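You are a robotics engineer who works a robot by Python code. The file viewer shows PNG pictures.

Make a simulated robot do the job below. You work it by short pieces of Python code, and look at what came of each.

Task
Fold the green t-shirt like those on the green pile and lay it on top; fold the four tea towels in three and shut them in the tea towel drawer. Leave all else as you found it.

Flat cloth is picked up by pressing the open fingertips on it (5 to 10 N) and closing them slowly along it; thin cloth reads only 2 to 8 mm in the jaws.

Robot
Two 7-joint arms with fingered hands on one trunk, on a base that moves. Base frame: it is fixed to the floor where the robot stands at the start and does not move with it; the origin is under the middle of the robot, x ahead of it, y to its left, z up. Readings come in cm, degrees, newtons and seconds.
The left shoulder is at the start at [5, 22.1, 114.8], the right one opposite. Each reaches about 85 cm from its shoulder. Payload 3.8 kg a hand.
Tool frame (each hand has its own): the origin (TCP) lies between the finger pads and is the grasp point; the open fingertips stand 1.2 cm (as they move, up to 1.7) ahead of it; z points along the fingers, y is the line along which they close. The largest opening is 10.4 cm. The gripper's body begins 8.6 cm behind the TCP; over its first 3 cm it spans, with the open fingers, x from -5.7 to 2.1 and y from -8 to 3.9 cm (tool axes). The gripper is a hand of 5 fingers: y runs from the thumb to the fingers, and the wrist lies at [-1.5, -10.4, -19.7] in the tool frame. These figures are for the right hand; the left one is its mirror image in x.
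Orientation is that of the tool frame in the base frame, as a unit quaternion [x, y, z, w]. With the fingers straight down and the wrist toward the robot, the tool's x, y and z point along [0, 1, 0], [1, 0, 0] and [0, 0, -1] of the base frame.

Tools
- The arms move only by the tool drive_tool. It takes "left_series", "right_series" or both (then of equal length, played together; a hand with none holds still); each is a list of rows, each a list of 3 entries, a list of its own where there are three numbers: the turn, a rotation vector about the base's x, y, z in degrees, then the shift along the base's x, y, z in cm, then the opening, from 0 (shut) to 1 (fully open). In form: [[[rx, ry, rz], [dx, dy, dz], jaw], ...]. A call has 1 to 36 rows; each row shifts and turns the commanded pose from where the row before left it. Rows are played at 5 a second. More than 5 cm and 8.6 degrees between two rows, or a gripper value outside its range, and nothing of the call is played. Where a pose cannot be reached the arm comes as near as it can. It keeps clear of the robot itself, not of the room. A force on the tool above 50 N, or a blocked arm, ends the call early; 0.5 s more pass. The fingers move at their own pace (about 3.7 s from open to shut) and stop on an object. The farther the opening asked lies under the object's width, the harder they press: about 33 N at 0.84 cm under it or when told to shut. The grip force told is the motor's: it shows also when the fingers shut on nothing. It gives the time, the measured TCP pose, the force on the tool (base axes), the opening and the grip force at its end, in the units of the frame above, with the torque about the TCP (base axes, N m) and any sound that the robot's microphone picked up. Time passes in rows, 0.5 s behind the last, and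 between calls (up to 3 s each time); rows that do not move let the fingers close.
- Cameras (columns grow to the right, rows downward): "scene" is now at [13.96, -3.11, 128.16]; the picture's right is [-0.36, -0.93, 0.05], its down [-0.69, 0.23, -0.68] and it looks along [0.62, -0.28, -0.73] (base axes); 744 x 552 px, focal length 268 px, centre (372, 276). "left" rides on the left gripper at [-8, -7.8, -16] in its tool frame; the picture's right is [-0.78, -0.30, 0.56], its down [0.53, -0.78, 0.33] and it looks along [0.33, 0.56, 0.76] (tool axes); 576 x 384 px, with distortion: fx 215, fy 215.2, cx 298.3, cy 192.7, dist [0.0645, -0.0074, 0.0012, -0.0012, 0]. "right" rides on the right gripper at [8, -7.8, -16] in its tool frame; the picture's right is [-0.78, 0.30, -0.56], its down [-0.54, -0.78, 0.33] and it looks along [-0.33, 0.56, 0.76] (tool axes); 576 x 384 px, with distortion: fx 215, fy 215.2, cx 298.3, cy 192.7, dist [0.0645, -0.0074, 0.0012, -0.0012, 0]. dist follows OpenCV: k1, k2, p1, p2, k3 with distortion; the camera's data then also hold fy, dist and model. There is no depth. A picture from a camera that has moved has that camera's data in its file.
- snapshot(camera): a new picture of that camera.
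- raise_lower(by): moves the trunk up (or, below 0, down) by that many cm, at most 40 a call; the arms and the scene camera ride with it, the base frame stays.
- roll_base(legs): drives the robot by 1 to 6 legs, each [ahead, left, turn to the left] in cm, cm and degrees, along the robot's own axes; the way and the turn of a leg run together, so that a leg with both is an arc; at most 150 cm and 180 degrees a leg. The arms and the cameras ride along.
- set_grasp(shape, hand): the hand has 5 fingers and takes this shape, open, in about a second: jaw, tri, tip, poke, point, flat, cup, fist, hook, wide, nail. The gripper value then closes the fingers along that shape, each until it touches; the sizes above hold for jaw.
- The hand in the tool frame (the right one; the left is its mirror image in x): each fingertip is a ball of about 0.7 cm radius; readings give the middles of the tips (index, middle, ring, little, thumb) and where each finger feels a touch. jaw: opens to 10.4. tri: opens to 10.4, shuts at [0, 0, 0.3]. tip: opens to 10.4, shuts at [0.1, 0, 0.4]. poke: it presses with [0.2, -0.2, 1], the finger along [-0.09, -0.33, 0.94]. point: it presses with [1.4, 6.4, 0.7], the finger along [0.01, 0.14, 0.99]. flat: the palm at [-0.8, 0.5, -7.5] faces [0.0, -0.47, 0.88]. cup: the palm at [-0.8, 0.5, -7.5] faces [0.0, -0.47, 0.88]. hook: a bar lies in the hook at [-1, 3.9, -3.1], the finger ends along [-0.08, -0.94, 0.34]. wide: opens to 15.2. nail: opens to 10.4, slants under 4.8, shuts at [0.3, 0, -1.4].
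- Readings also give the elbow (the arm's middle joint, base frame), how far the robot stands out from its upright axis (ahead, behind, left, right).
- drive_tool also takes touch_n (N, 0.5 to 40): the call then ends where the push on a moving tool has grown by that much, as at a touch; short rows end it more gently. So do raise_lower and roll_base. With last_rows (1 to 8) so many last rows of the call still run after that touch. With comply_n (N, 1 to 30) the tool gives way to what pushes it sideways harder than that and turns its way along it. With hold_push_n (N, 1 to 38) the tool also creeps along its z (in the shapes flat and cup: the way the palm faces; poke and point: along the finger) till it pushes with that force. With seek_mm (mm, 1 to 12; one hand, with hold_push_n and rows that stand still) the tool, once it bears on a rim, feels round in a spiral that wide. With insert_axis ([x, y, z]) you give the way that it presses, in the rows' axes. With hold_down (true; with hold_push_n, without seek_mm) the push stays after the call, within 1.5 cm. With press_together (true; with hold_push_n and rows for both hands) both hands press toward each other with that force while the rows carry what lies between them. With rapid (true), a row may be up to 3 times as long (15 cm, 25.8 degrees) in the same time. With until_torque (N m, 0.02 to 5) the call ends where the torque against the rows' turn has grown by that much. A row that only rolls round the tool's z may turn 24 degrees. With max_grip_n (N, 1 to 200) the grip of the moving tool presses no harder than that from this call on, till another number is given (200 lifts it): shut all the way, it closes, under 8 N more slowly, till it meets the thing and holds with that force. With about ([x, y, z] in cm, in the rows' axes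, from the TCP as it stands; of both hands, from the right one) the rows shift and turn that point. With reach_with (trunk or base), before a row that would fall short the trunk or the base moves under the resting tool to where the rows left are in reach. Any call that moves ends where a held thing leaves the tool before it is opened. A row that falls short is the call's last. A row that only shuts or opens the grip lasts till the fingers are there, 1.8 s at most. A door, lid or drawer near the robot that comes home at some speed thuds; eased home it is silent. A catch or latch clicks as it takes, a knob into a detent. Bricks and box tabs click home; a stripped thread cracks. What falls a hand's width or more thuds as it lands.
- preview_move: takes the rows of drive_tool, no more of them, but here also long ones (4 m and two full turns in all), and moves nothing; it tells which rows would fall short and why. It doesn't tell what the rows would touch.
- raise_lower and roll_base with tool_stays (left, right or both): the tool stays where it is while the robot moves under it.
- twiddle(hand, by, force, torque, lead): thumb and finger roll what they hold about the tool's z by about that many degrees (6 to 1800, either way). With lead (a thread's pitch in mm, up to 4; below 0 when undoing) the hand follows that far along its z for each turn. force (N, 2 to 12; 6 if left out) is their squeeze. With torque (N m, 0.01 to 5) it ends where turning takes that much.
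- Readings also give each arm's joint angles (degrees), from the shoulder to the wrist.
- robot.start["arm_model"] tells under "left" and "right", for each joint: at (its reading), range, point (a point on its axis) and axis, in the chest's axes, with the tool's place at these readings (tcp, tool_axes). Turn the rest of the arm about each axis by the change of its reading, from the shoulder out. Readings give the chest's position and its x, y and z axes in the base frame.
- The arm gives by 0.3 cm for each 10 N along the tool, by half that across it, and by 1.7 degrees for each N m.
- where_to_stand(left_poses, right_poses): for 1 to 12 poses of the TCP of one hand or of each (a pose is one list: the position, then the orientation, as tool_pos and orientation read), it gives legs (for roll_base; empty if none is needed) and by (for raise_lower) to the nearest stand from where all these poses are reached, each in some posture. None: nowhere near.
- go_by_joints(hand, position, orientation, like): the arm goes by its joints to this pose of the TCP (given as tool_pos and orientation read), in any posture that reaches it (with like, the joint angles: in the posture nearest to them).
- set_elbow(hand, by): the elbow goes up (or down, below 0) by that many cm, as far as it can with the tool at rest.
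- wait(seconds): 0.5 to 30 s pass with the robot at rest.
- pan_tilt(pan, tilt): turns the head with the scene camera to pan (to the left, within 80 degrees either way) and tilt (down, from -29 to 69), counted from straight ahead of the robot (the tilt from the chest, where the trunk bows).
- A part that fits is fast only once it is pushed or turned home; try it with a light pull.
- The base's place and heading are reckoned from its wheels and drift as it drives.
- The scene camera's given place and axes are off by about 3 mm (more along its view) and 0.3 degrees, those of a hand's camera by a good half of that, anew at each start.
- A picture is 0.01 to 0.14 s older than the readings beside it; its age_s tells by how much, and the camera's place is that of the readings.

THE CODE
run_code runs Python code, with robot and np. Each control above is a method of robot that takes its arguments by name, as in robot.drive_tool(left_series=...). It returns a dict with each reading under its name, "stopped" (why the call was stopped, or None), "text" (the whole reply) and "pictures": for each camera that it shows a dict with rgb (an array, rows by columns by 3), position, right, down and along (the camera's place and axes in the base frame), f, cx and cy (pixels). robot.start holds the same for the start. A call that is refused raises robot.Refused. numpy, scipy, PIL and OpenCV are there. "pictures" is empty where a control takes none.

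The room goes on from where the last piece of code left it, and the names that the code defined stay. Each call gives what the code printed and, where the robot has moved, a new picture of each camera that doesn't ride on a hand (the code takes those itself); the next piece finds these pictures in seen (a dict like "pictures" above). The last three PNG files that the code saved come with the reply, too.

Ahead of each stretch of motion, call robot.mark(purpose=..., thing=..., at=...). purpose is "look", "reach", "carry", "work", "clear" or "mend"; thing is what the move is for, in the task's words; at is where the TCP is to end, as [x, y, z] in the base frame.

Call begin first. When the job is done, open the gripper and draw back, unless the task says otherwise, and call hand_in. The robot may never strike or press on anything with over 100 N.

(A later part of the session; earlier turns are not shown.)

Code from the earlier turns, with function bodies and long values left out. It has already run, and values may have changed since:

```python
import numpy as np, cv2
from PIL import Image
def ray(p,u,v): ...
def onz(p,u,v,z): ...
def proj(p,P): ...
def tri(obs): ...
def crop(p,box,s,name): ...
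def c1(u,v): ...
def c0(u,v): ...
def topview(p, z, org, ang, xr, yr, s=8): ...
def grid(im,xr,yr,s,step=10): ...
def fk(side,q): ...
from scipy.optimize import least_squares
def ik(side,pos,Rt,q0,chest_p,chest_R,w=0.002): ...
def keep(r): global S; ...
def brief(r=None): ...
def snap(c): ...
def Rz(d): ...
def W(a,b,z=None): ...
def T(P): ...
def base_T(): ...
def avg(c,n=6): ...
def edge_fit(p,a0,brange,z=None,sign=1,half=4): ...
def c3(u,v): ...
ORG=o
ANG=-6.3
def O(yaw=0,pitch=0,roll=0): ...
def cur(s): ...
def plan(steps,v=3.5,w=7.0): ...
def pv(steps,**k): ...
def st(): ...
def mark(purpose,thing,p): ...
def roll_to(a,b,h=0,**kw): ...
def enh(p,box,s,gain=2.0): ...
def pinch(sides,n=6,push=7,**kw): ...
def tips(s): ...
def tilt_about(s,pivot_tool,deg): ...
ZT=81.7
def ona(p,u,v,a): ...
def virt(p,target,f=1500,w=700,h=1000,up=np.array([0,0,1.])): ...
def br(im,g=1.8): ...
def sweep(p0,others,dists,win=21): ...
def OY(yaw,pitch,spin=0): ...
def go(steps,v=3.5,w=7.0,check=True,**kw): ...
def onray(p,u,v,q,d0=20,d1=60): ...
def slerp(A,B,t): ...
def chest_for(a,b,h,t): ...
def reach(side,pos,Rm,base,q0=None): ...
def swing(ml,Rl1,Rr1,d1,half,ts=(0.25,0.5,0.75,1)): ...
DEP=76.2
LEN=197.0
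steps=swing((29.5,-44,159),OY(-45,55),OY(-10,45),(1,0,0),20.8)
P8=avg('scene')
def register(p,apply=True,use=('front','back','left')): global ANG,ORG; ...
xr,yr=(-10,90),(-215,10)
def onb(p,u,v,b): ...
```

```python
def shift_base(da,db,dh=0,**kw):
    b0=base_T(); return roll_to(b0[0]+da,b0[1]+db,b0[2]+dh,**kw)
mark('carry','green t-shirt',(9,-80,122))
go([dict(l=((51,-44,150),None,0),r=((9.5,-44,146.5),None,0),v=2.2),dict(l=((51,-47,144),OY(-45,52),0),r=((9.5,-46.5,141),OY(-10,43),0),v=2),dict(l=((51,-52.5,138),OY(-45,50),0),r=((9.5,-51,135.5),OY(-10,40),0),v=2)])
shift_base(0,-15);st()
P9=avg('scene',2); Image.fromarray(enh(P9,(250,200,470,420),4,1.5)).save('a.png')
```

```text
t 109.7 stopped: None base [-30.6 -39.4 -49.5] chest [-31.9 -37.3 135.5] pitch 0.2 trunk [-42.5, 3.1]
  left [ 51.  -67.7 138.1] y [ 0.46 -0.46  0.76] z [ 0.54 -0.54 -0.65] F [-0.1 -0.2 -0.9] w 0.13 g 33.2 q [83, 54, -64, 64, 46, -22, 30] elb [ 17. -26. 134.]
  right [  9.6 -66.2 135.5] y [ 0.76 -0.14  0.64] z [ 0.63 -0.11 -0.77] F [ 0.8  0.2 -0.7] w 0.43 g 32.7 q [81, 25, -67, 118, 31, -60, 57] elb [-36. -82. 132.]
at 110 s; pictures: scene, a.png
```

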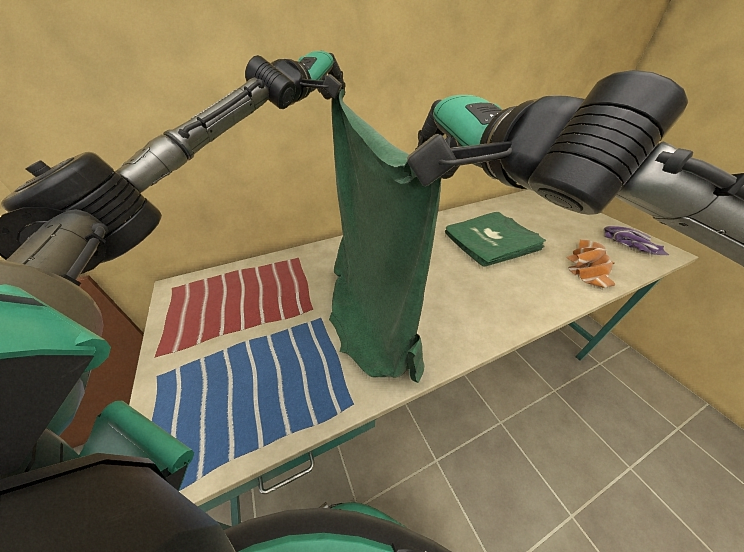

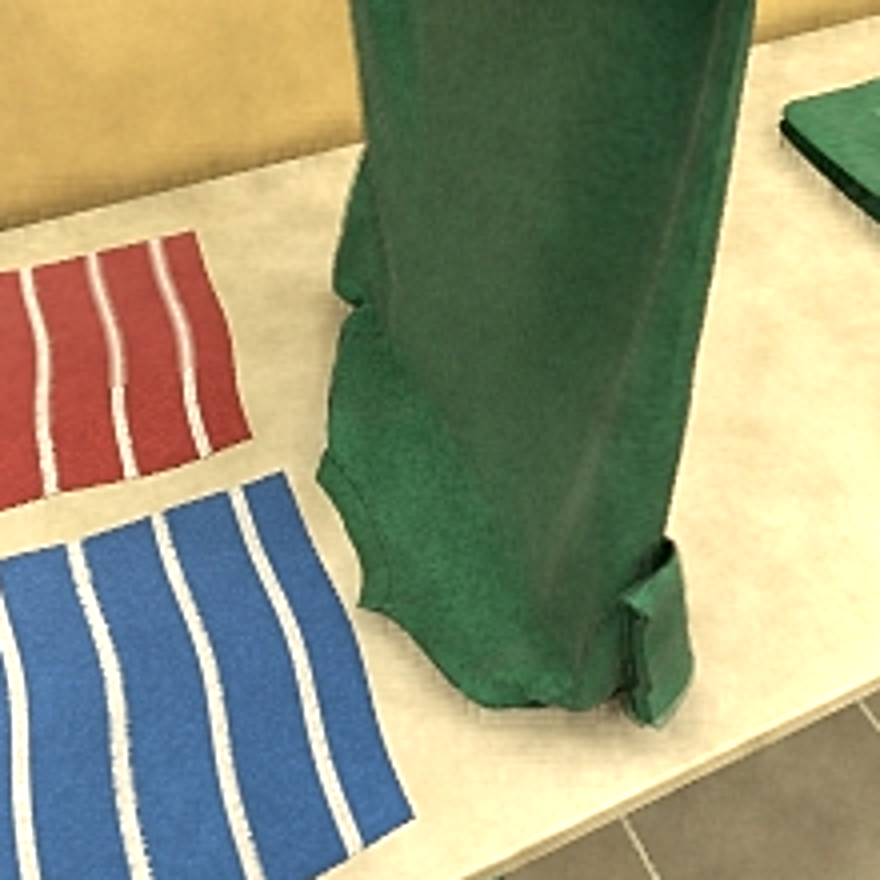

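```python
mark('carry','green t-shirt',(9,-95,113))
keep(robot.raise_lower(by=-9))
shift_base(0.3,-14)
keep(robot.raise_lower(by=-11))
shift_base(0.3,-13);st()
P9=avg('scene',2); Image.fromarray(enh(P9,(200,200,470,440),4,1.5)).save('a.png')
```

```text
t 117.2 stopped: None base [-29.1 -66.1 -49.7] chest [-28.6 -67.1 115.2] pitch 8.2 trunk [-22.5, 23.2]
  left [ 51.8 -94.3 118.1] y [ 0.46 -0.46  0.76] z [ 0.53 -0.54 -0.65] F [-0.1 -0.3 -0.5] w 0.13 g 33.2 q [64, 44, -14, 77, 38, -41, 7] elb [ 18. -58. 105.]
  right [ 10.4 -92.8 115.5] y [ 0.76 -0.14  0.64] z [ 0.63 -0.11 -0.77] F [ 0.5  0.  -0.2] w 0.43 g 32.9 q [60, 3, -43, 124, 17, -81, 29] elb [ -27. -102.   98.]
at 117 s; pictures: scene, a.png
```

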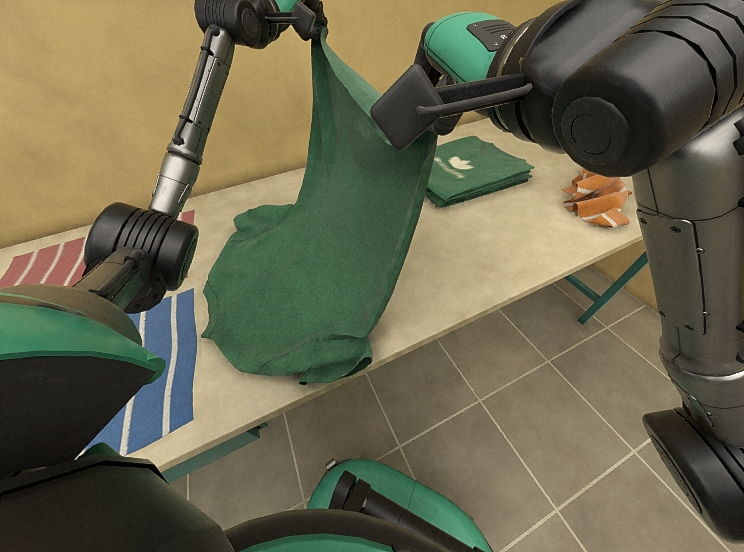

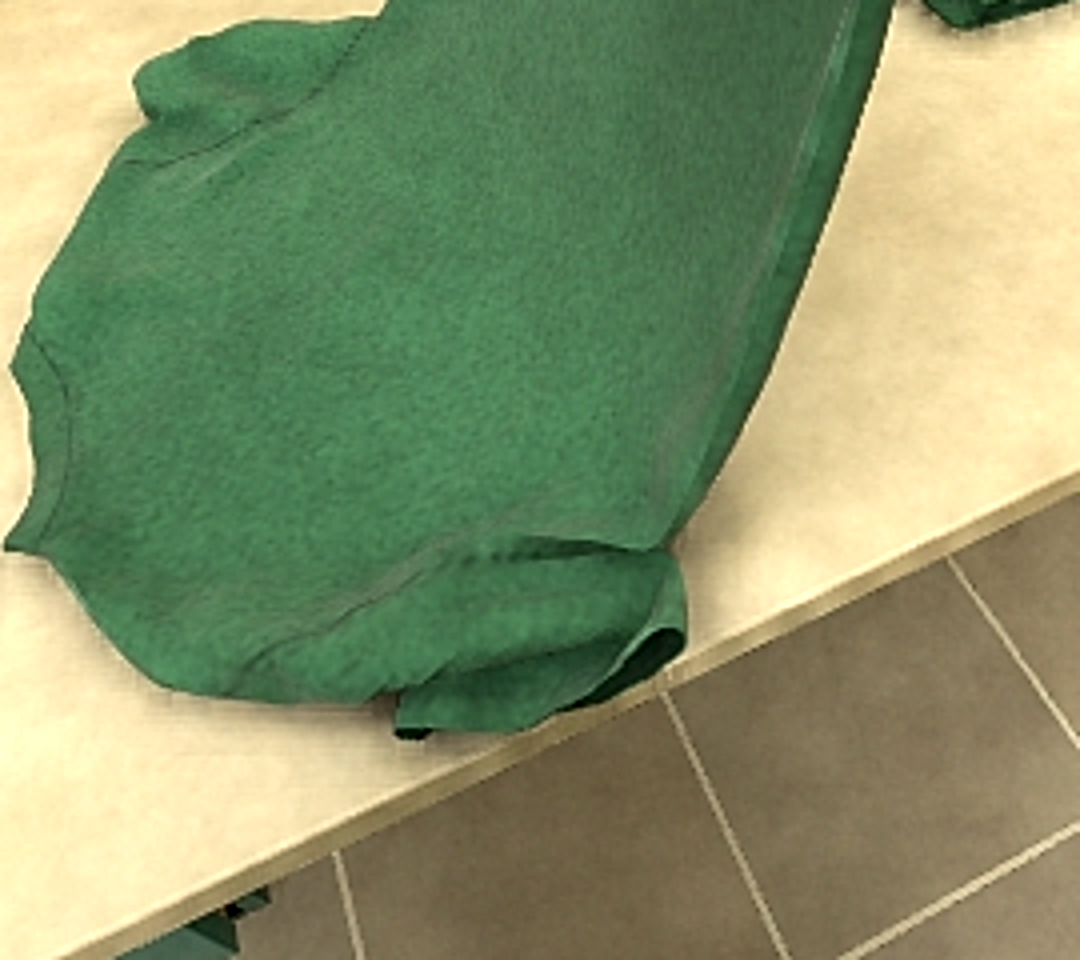

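```python
mark('carry','green t-shirt',(9,-111,84.5))
go([dict(l=((51.3,-95,104),OY(-45,42),0),r=((9.5,-93,101.5),OY(-10,32),0),v=2.2)])
shift_base(1.5,-15);st()
P9=avg('scene',2); register(P9,use=('front','back'))
xr,yr=(-10,80),(-160,-30)
Image.fromarray(grid(topview(P9,ZT,ORG,ANG,xr,yr,9),xr,yr,9)).save('c.png');st()
```

```text
t 120.8 stopped: None base [-27.7 -81.5 -49.4] chest [-27.  -82.5 115.2] pitch 8.2 trunk [-22.5, 23.1]
  left [  53.  -110.2  104. ] y [ 0.53 -0.52  0.67] z [ 0.47 -0.47 -0.74] F [-0.5 -0.1 -0.6] w 0.13 g 32.8 q [51, 42, -14, 77, 34, -35, 10] elb [ 18. -71. 100.]
  right [  11.1 -108.3  101.5] y [ 0.84 -0.15  0.53] z [ 0.52 -0.09 -0.85] F [ 1.3 -0.2 -0.2] w 0.29 g 33.1 q [52, 18, -56, 126, 14, -70, 38] elb [ -32. -120.   95.]
reg [0.54 0.  ] deg 0.08 {'b': (47, -0.01), 'f': (28, 0.01)}
t 120.8 stopped: None base [-28.3 -81.4 -49.5] chest [-27.6 -82.5 115.2] pitch 8.2 trunk [-22.5, 23.1]
  left [  52.3 -110.2  104. ] y [ 0.53 -0.53  0.67] z [ 0.47 -0.47 -0.74] F [-0.5 -0.1 -0.6] w 0.13 g 32.8 q [51, 42, -14, 77, 34, -35, 10] elb [ 17. -71. 100.]
  right [  10.4 -108.3  101.5] y [ 0.84 -0.15  0.53] z [ 0.52 -0.09 -0.85] F [ 1.3 -0.2 -0.2] w 0.29 g 33.1 q [52, 18, -56, 126, 14, -70, 38] elb [ -33. -120.   95.]
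at 121 s; pictures: scene, c.png
```

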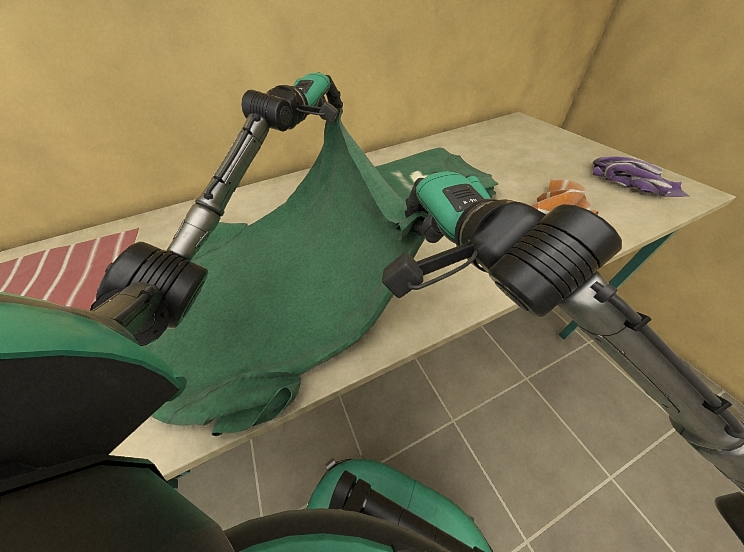

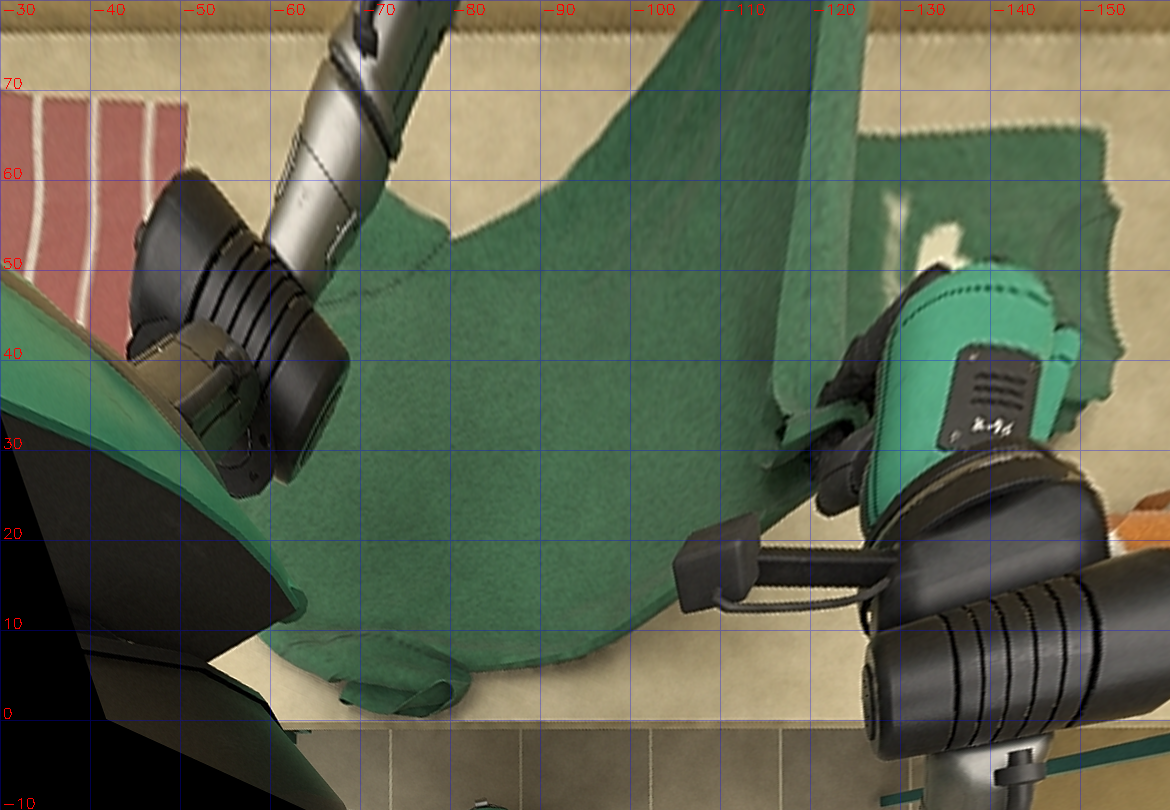

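```python
go([dict(l=((52.3,-112.8,93),OY(-45,33),0),r=((10,-110.5,91.5),OY(-15,25),0),v=2.0)]);st()
print(S['left_elbow'][2])
if S['left_elbow'][2]>94:
    go([dict(l=((52.5,-114,84.6),OY(-45,25),0),r=((9.6,-111.8,84.3),OY(-20,18),0),v=1.3)],touch_n=8);st()
L9=avg('left',2);R9=avg('right',2)
Image.fromarray(br(np.hstack([L9['rgb'],R9['rgb']]),1.3)).resize((1728,576),Image.LANCZOS).save('b.png')
```

```text
t 123.2 stopped: None base [-28.3 -81.4 -49.5] chest [-27.6 -82.2 115.2] pitch 8.1 trunk [-22.5, 23.1]
  left [  52.2 -112.5   93.1] y [ 0.59 -0.59  0.55] z [ 0.39 -0.38 -0.84] F [-0.2  0.2 -0.3] w 0.13 g 32.5 q [52, 36, -19, 64, 34, -32, 6] elb [ 16. -74.  99.]
  right [  10.  -110.2   91.6] y [ 0.87 -0.23  0.43] z [ 0.41 -0.11 -0.9 ] F [ 1.2  0.1 -0.4] w 0.29 g 33.3 q [44, 20, -59, 120, 8, -66, 40] elb [ -36. -118.   93.]
   left joints allow a turn about the tool's z of [50.0, -100.0]
   right joints allow a turn about the tool's z of [80.0, -230.0]
99.2
STOPPED stopped in row 7 (left hand): the force on the tool changed by as much as was asked; the commanded pose now lies on the row's line, as far along as the tool got
t 127.5 stopped: stopped in row 7 (left hand): the force on the tool changed by as much as was asked; the commanded pose now lies on the row's line, as far along as the tool got base [-28.3 -81.4 -49.5] chest [-27.7 -82.1 115.2] pitch 8.1 trunk [-22.5, 23.1]
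  left [  52.5 -114.    85.5] y [ 0.63 -0.63  0.44] z [ 0.31 -0.32 -0.9 ] F [-1.1  0.3  0.5] w 0.13 g 32.7 q [58, 30, -23, 46, 39, -28, -2] elb [ 16. -79. 100.]
  right [   9.6 -111.7   84.5] y [ 0.89 -0.32  0.31] z [ 0.29 -0.11 -0.95] F [ 1.4  0.4 -0.1] w 0.29 g 32.9 q [42, 19, -62, 112, 5, -66, 43] elb [ -36. -117.   92.]
   left_touch [[-1.12, 1.24, 1.36], None, None, None, None]
   left joints allow a turn about the tool's z of [0.0, -70.0]
   right joints allow a turn about the tool's z of [70.0, -220.0]
   stopped in row 7 (left hand) the force on the tool changed by as much as was asked; the commanded pose now lies on the row's line, as far along as the tool got
at 127 s; pictures: scene, b.png
```

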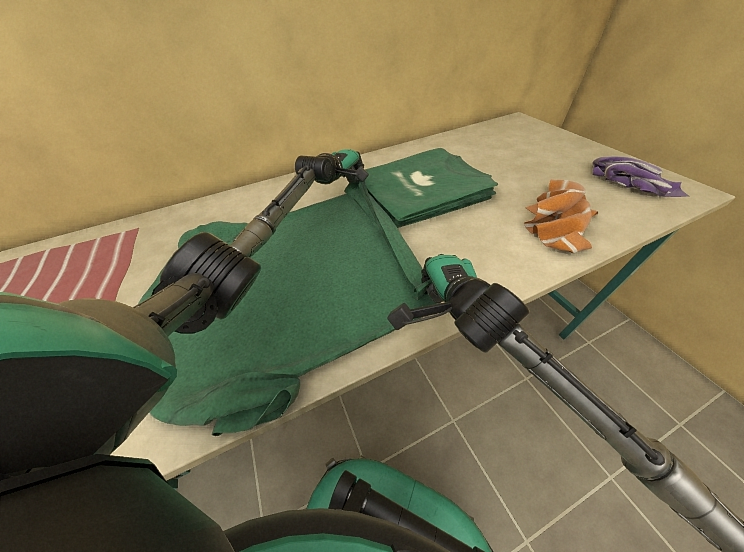

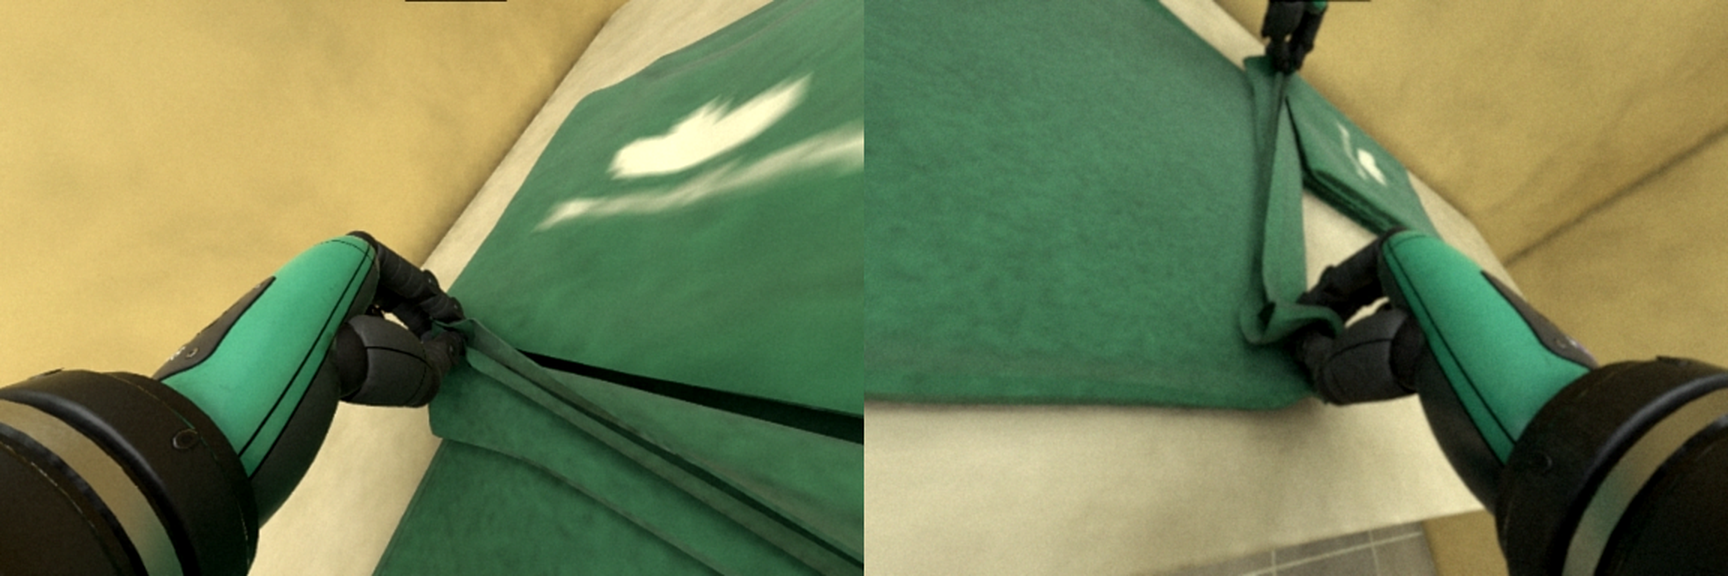

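```python
mark('clear','green t-shirt',(9,-118,100))
go([dict(l=((52.3,-113.8,88.5),None,0),r=((9.3,-113,84.6),None,0),n=3),dict(l=((52.3,-117,89.3),OY(-45,22),0),r=((8.8,-114.2,84.2),OY(-20,12),0),n=3)])
go([dict(l=(None,None,0.3),r=(None,None,0.3),n=6),dict(l=((52.5,-117.5,96),None,0.4),r=((8,-117,90),None,0.4),v=1.6),dict(l=((44,-100,108),OY(-45,30),0.45),r=((6,-120,104),OY(-20,15),0.45))]);st()
P10=avg('scene')
xr,yr=(-10,80),(-160,-30)
Image.fromarray(grid(topview(P10,ZT,ORG,ANG,xr,yr,10),xr,yr,10)).save('c.png')
L9=avg('left',2);R9=avg('right',2)
Image.fromarray(br(np.hstack([L9['rgb'],R9['rgb']]),1.3)).resize((1728,576),Image.LANCZOS).save('b.png')
```

```text
t 134.5 stopped: None base [-28.3 -81.4 -49.5] chest [-27.7 -82.1 115.3] pitch 8.1 trunk [-22.5, 23.1]
  left [ 44.  -99.8 108.1] y [ 0.61 -0.61  0.5 ] z [ 0.36 -0.36 -0.86] F [ 0.7  0.1 -0.3] w 4.54 g 0.0 q [34, 60, 1, 104, 47, -58, 18] elb [ 17. -61. 103.]
  right [   6.  -119.9  104. ] y [ 0.91 -0.33  0.26] z [ 0.24 -0.1  -0.97] F [ 0.2  0.2 -0.3] w 4.63 g 0.0 q [62, 23, -43, 117, 36, -87, 32] elb [ -34. -124.  100.]
   left joints allow a turn about the tool's z of [170.0, -90.0]
   right joints allow a turn about the tool's z of [50.0, -200.0]
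at 135 s; pictures: scene, c.png, b.png
```

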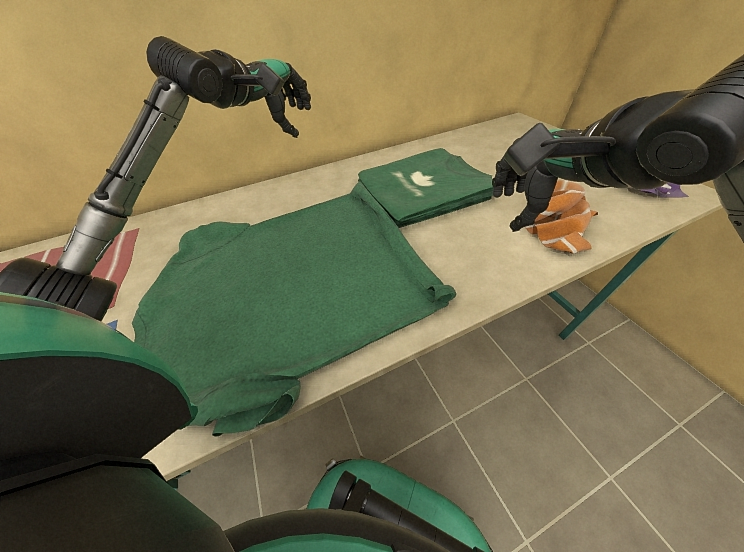

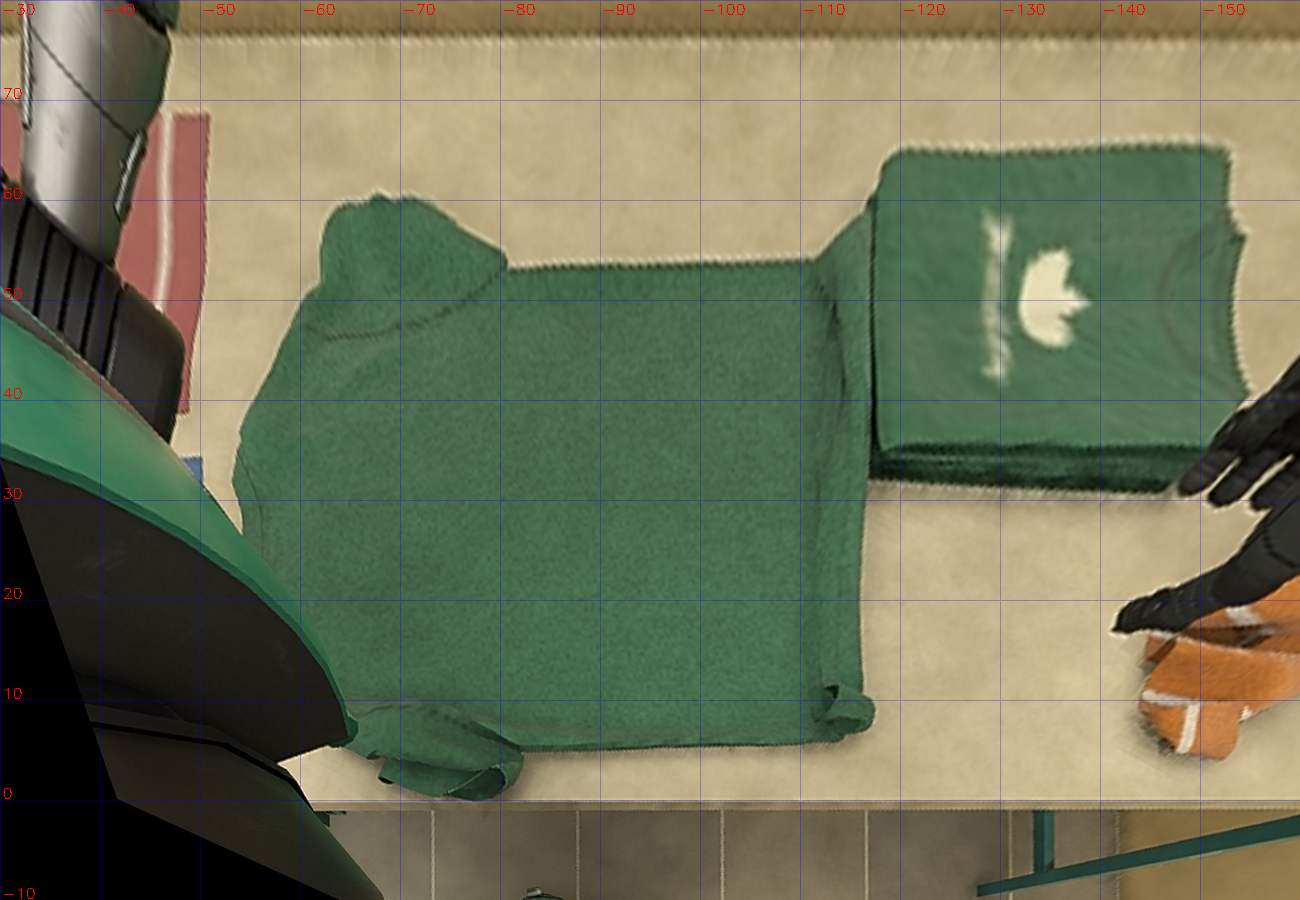

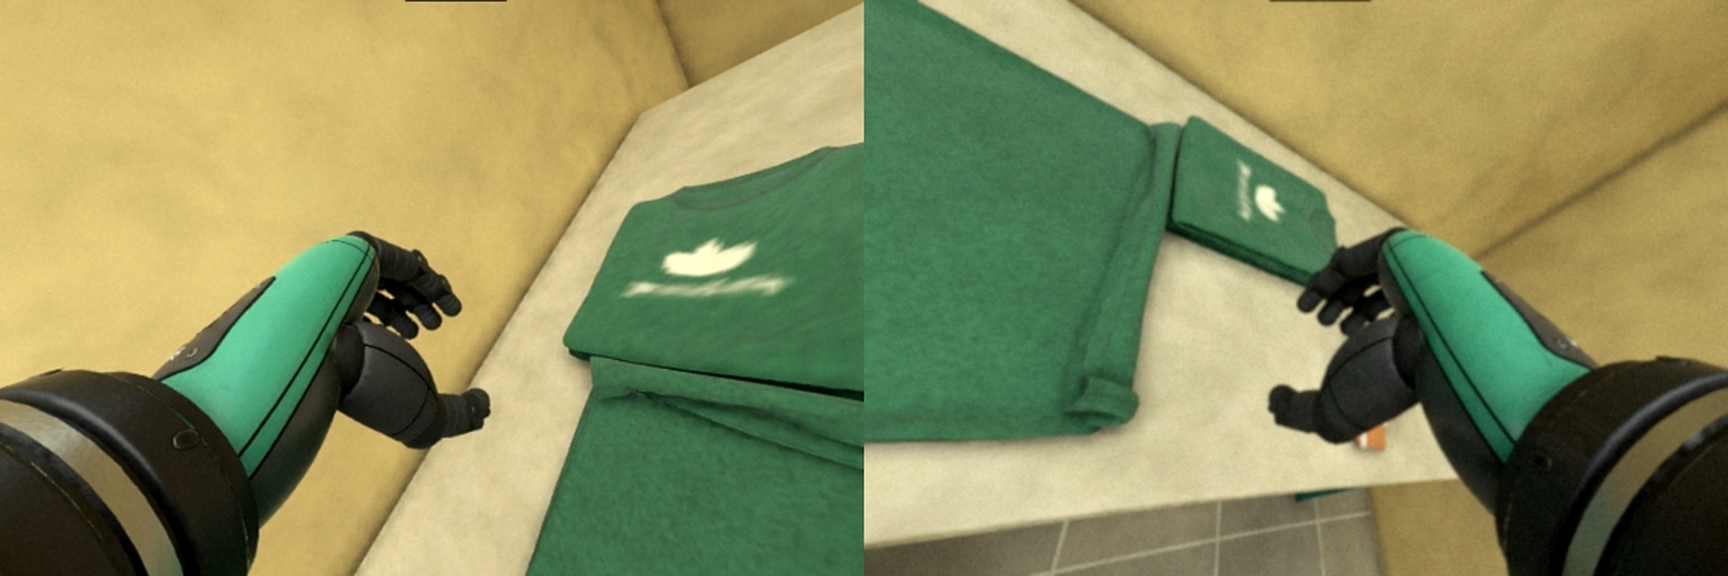

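```python
mark('reach','green t-shirt',(18,-112,100))
keep(robot.pan_tilt(pan=0,tilt=45))
roll_to(-22.5,-82,0)
go([dict(l=((30,-52,103),OY(-20,10),0.45),r=((22,-116,102),OY(20,10),0.45))]);st()
P10=avg('scene');register(P10)
def show(p,xr,yr,s=10,z=None,g=1.5,name='c.png',step=5):
    im=grid(br(topview(p,ZT+0.4 if z is None else z,ORG,ANG,xr,yr,s),g),xr,yr,s,step)
    if name: Image.fromarray(im).save(name)
    return im
show(P10,(-8,70),(-130,-40),15)
L9=avg('left',3);R9=avg('right',3)
Image.fromarray(br(np.hstack([L9['rgb'],R9['rgb']]),1.4)).resize((1728,576),Image.LANCZOS).save('b.png')
```

```text
t 141.7 stopped: None base [-22.5 -81.8  -0.2] chest [-21.5 -81.8 115.3] pitch 8.1 trunk [-22.6, 23.1]
  left [ 30.1 -52.1 103. ] y [ 0.93 -0.34  0.18] z [ 0.17 -0.06 -0.98] F [0.2 0.4 0. ] w 4.54 g 0.1 q [36, 62, -6, 116, 68, -76, 9] elb [ -8. -34. 104.]
  right [  22.1 -116.1  102. ] y [0.92 0.34 0.17] z [ 0.16  0.06 -0.98] F [ 0.1 -0.1 -0.2] w 4.63 g 0.1 q [6, 57, 29, 127, 73, -81, 1] elb [ -16. -129.  100.]
   left joints allow a turn about the tool's z of [180.0, -160.0]
   right joints allow a turn about the tool's z of [80.0, -180.0]
reg [0.88 0.05] deg -0.76 {'l': (15, -0.01), 'b': (49, 0.02), 'f': (35, -0.0)}
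at 142 s; pictures: scene, c.png, b.png
```

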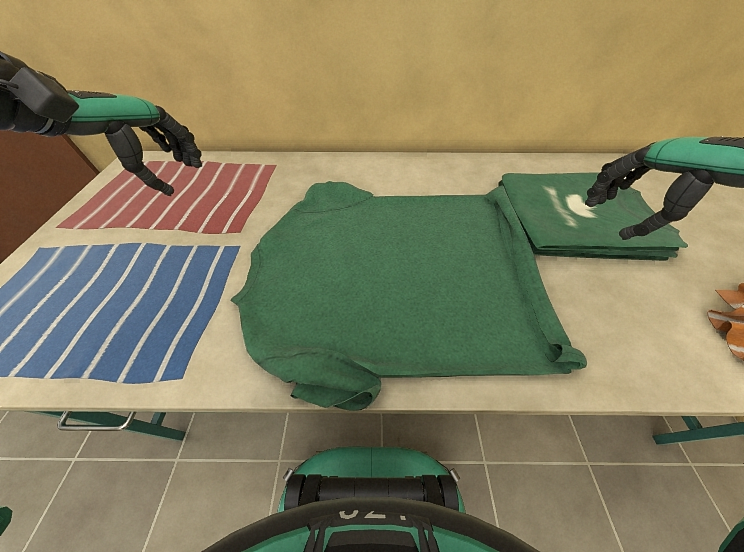

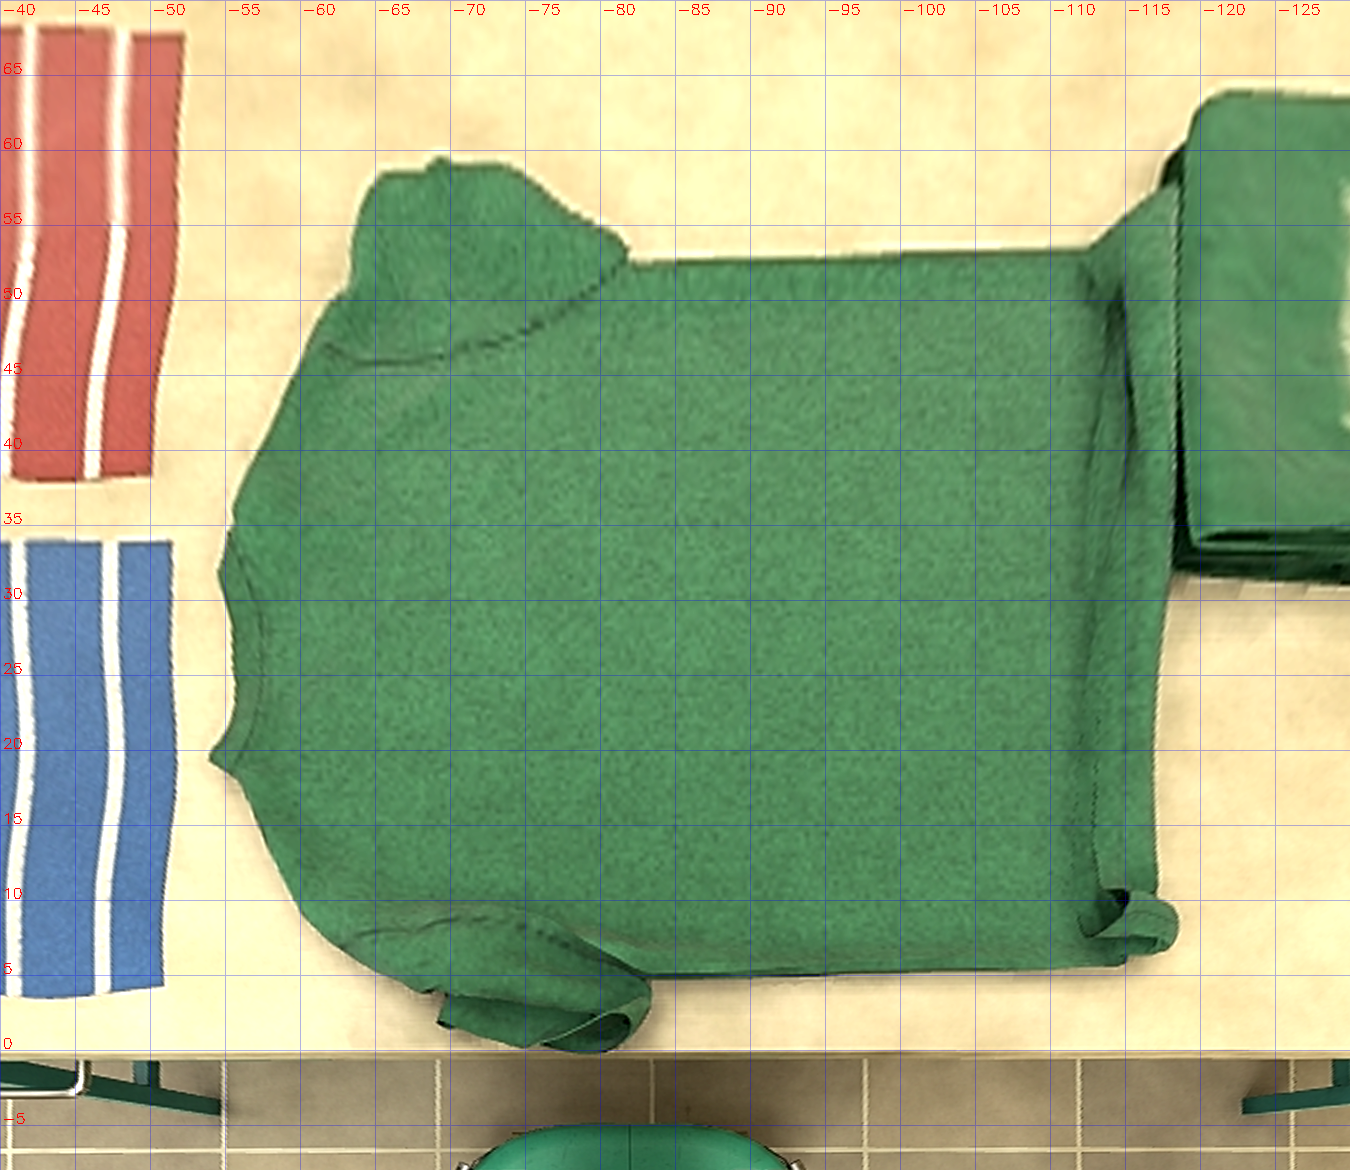

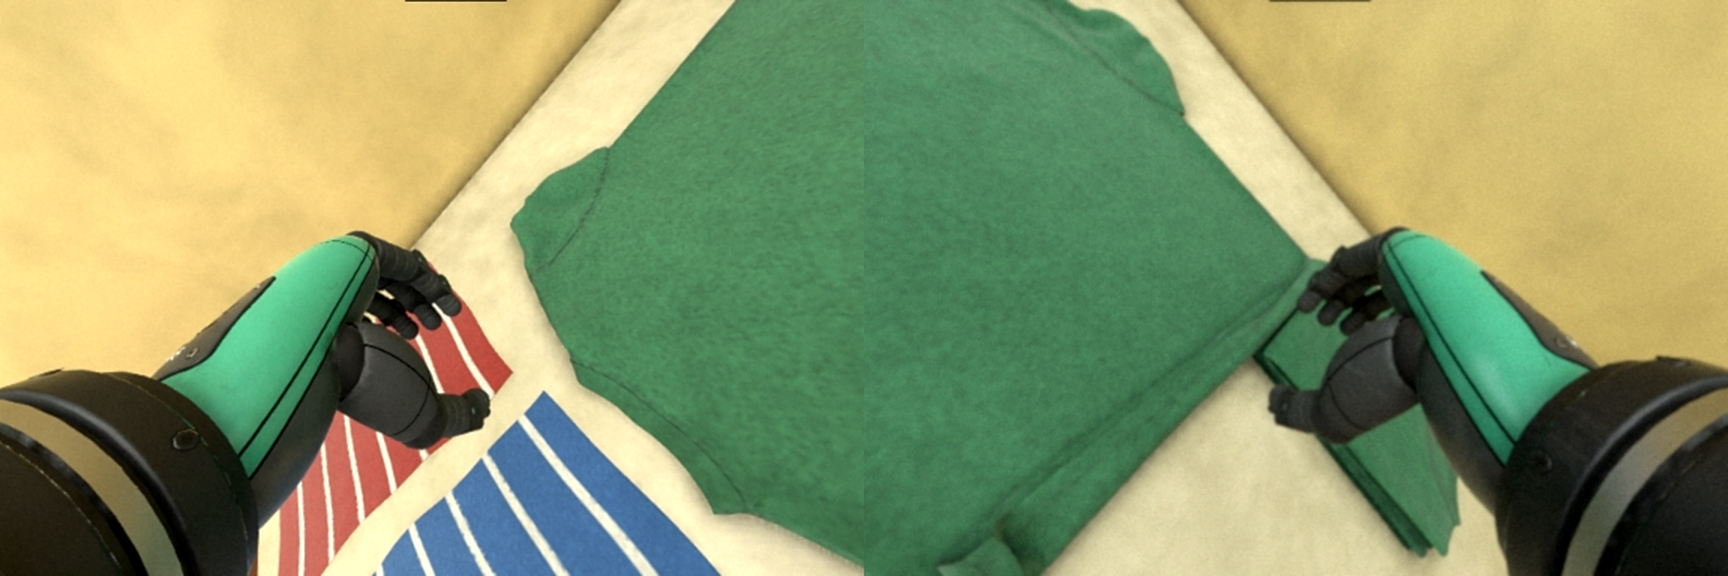

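```python
Image.fromarray(enh(P10,(235,320,415,420),9,1.8)).save('a.png')
Image.fromarray(enh(P10,(465,165,605,390),6,1.8)).save('b.png')
Image.fromarray(enh(P10,(225,170,405,310),8,1.8)).save('c.png')
```

```text
at 142 s; pictures: a.png, b.png, c.png
```

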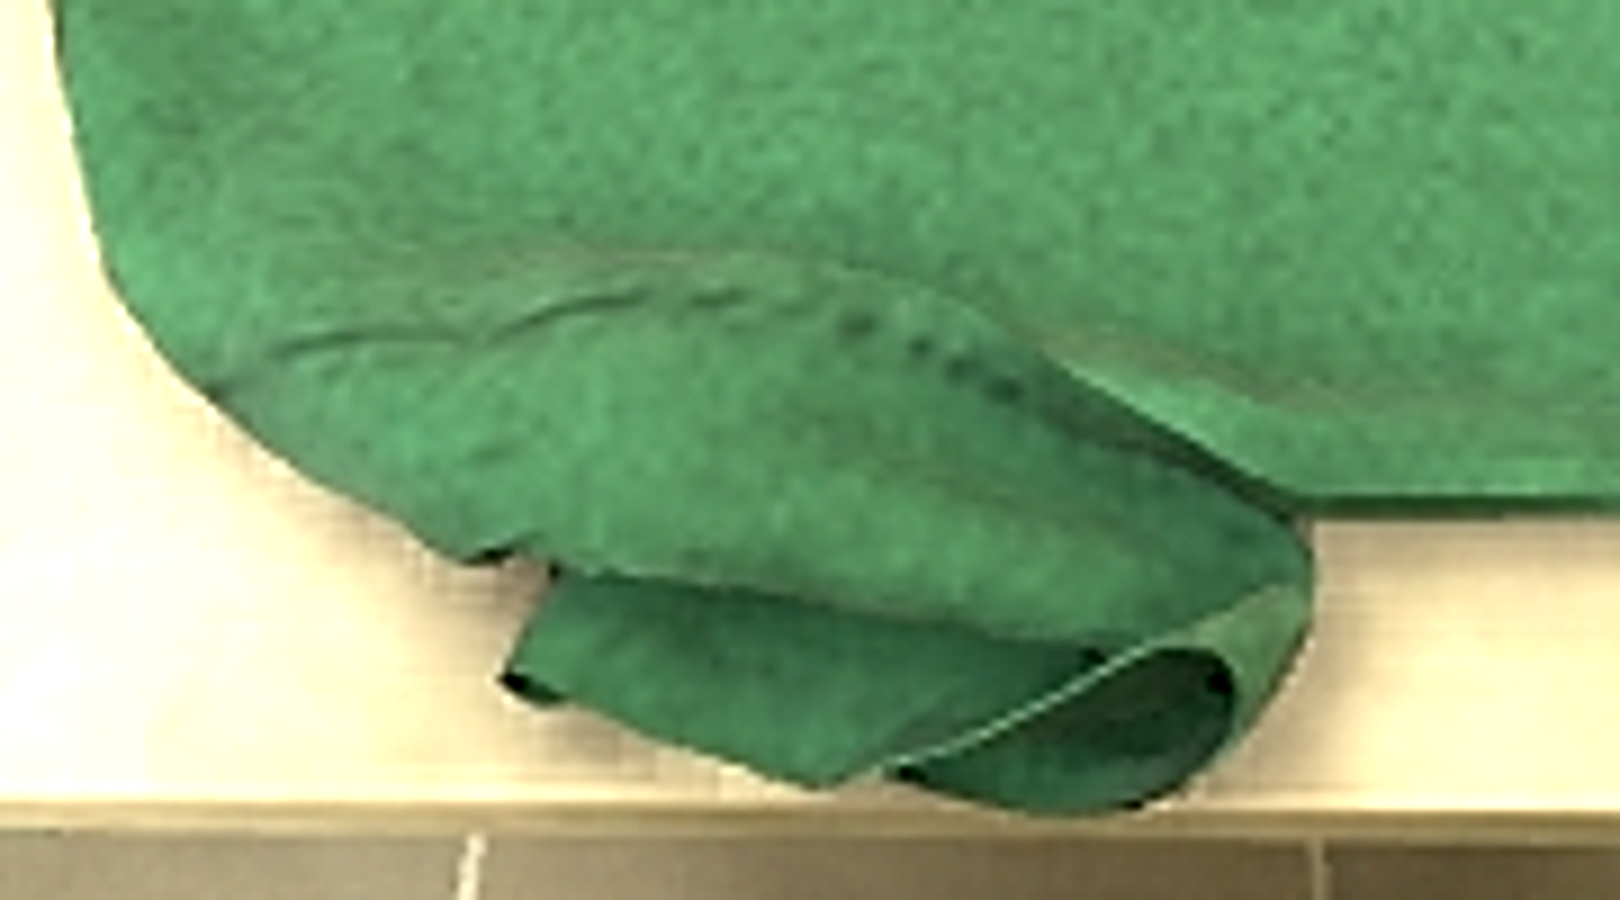

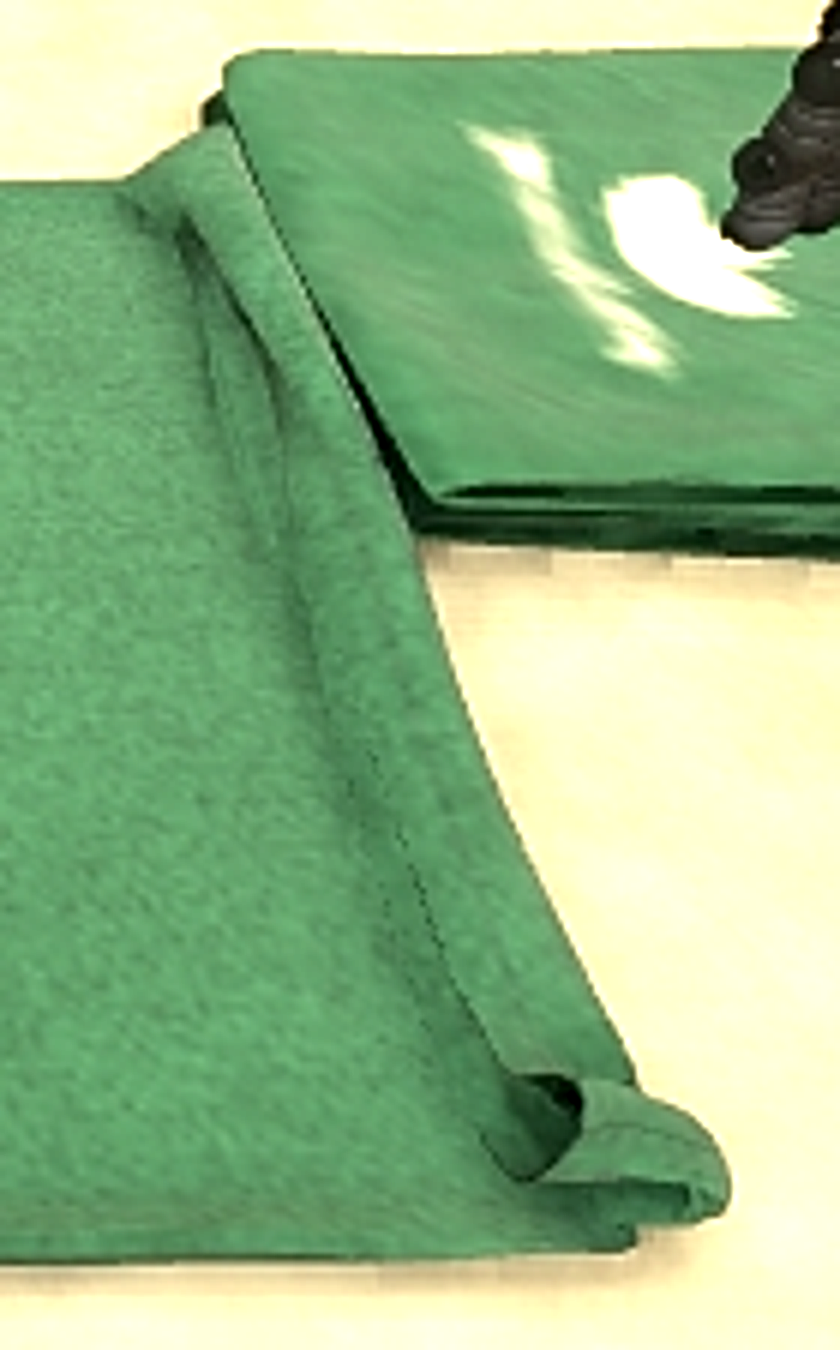

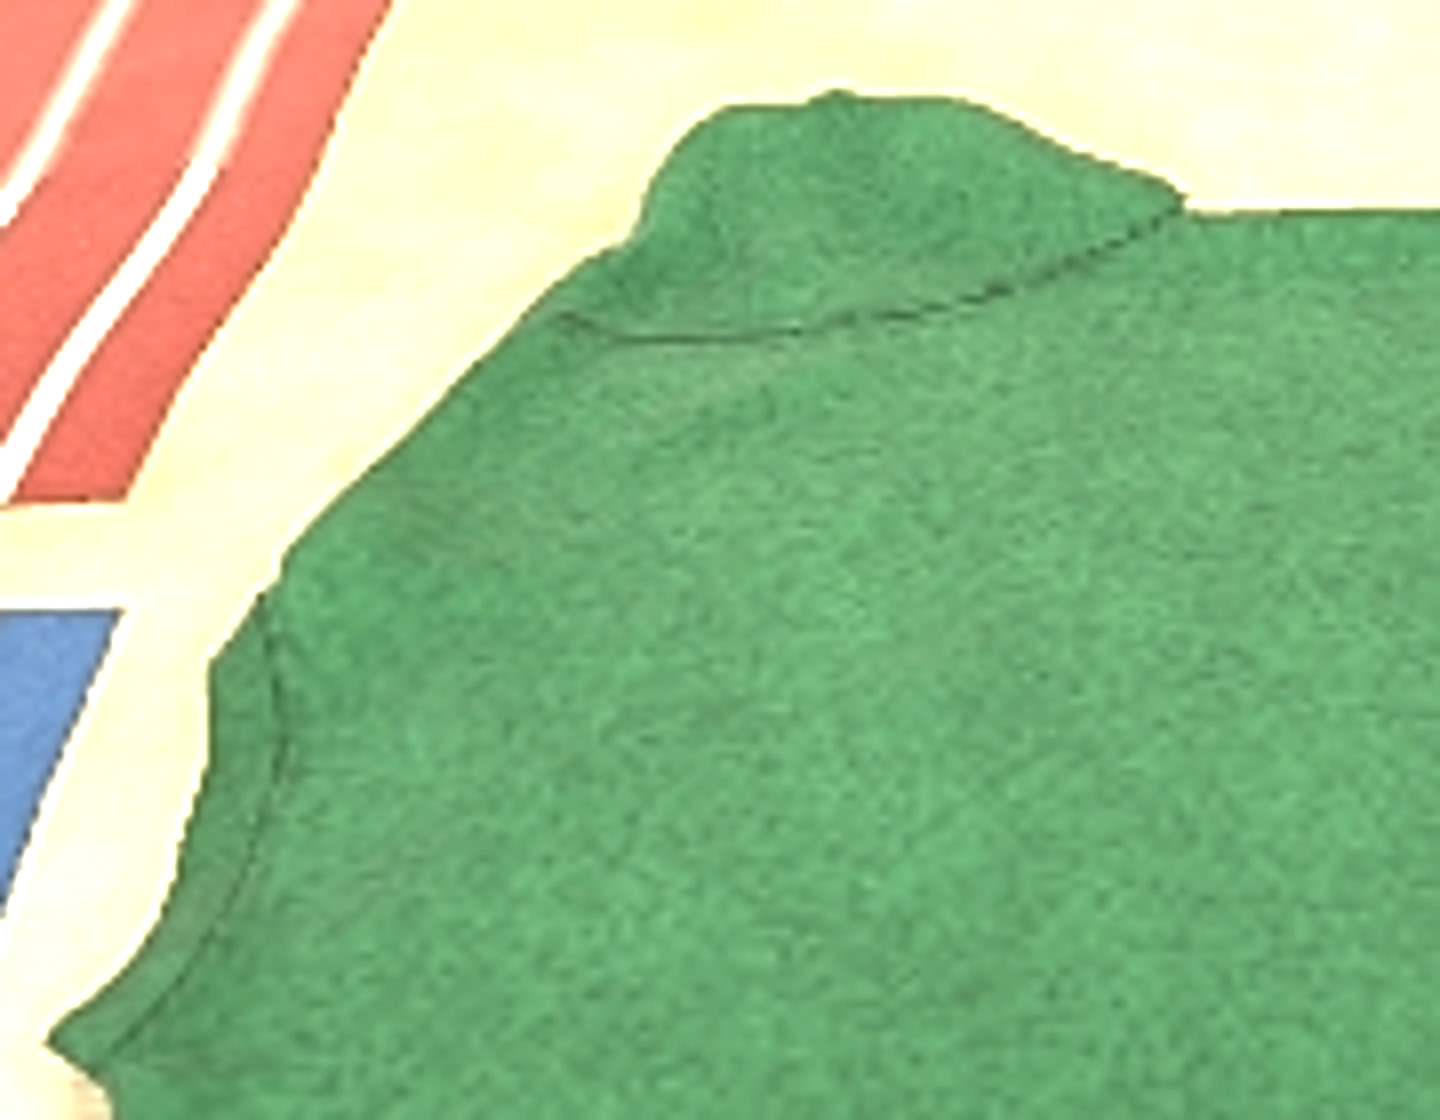

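```python
DEP=76.4
steps=[dict(l=((41.5,-63,92),OY(-12,0),0.5),r=((17,-82,95),OY(25,0),0.5)),dict(l=((41.5,-64.5,85),OY(-12,0),0.5),r=((15.5,-65,85.5),OY(25,0),0.5),v=3)]
mark('reach','green t-shirt',(15.5,-65,83.5))
go(steps)
go([dict(l=((41.5,-64.5,83.9),None,None),r=((15.5,-65,84.0),None,None),n=2),dict(l=(None,None,None),r=(None,None,None),n=2)])
go([dict(l=(None,None,None),r=(None,None,None),n=6)],hold_push_n=3);st()
mark('work','green t-shirt',(15.5,-57,83.5))
pl,_=cur('left');pr,_=cur('right')
go([dict(l=(pl+[0,3.5,0],None,None),r=(pr+[0,3.5,0],None,None),n=5)],hold_push_n=3);st()
P11=avg('scene',3);show(P11,(-8,70),(-130,-40),12)
```

```text
t 149.0 stopped: None base [-22.3 -82.1   0.5] chest [-21.3 -82.2 115.3] pitch 8.1 trunk [-22.6, 23.1]
  left [ 41.5 -64.5  83.2] y [ 0.98 -0.21 -0.  ] z [-0.  0. -1.] F [ 0.2  0.3 -0.1] w 5.1 g 0.1 q [52, 30, -39, 83, 36, -68, 18] elb [  2. -47.  97.]
  right [ 15.5 -65.   83.5] y [0.91 0.42 0.  ] z [-0.  0. -1.] F [0.1 0.3 2.9] w 5.17 g 0.0 q [52, 2, -75, 105, 14, -91, 58] elb [   4. -102.   94.]
   left_mean force [0.05, 0.27, -0.13]
   right_mean force [-0.05, 0.32, 1.13]
   left joints allow a turn about the tool's z of [70.0, -80.0]
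   right joints allow a turn about the tool's z of [40.0, -140.0]
t 150.5 stopped: None base [-22.3 -82.1   0.5] chest [-21.3 -82.2 115.3] pitch 8.0 trunk [-22.6, 23.1]
  left [ 41.5 -61.1  83. ] y [ 0.98 -0.21  0.  ] z [ 0.  0. -1.] F [ 0.2 -1.1  2.5] w 5.22 g 0.0 q [51, 33, -37, 82, 39, -66, 15] elb [  1. -45.  98.]
  right [ 15.5 -61.6  83.6] y [ 0.91  0.42 -0.  ] z [-0.  0. -1.] F [-0.4 -0.9  2.2] w 5.22 g 0.1 q [53, -4, -75, 97, 13, -90, 58] elb [  4. -99.  95.]
   left joints allow a turn about the tool's z of [70.0, -80.0]
   right joints allow a turn about the tool's z of [30.0, -140.0]
at 151 s; pictures: scene, c.png
```

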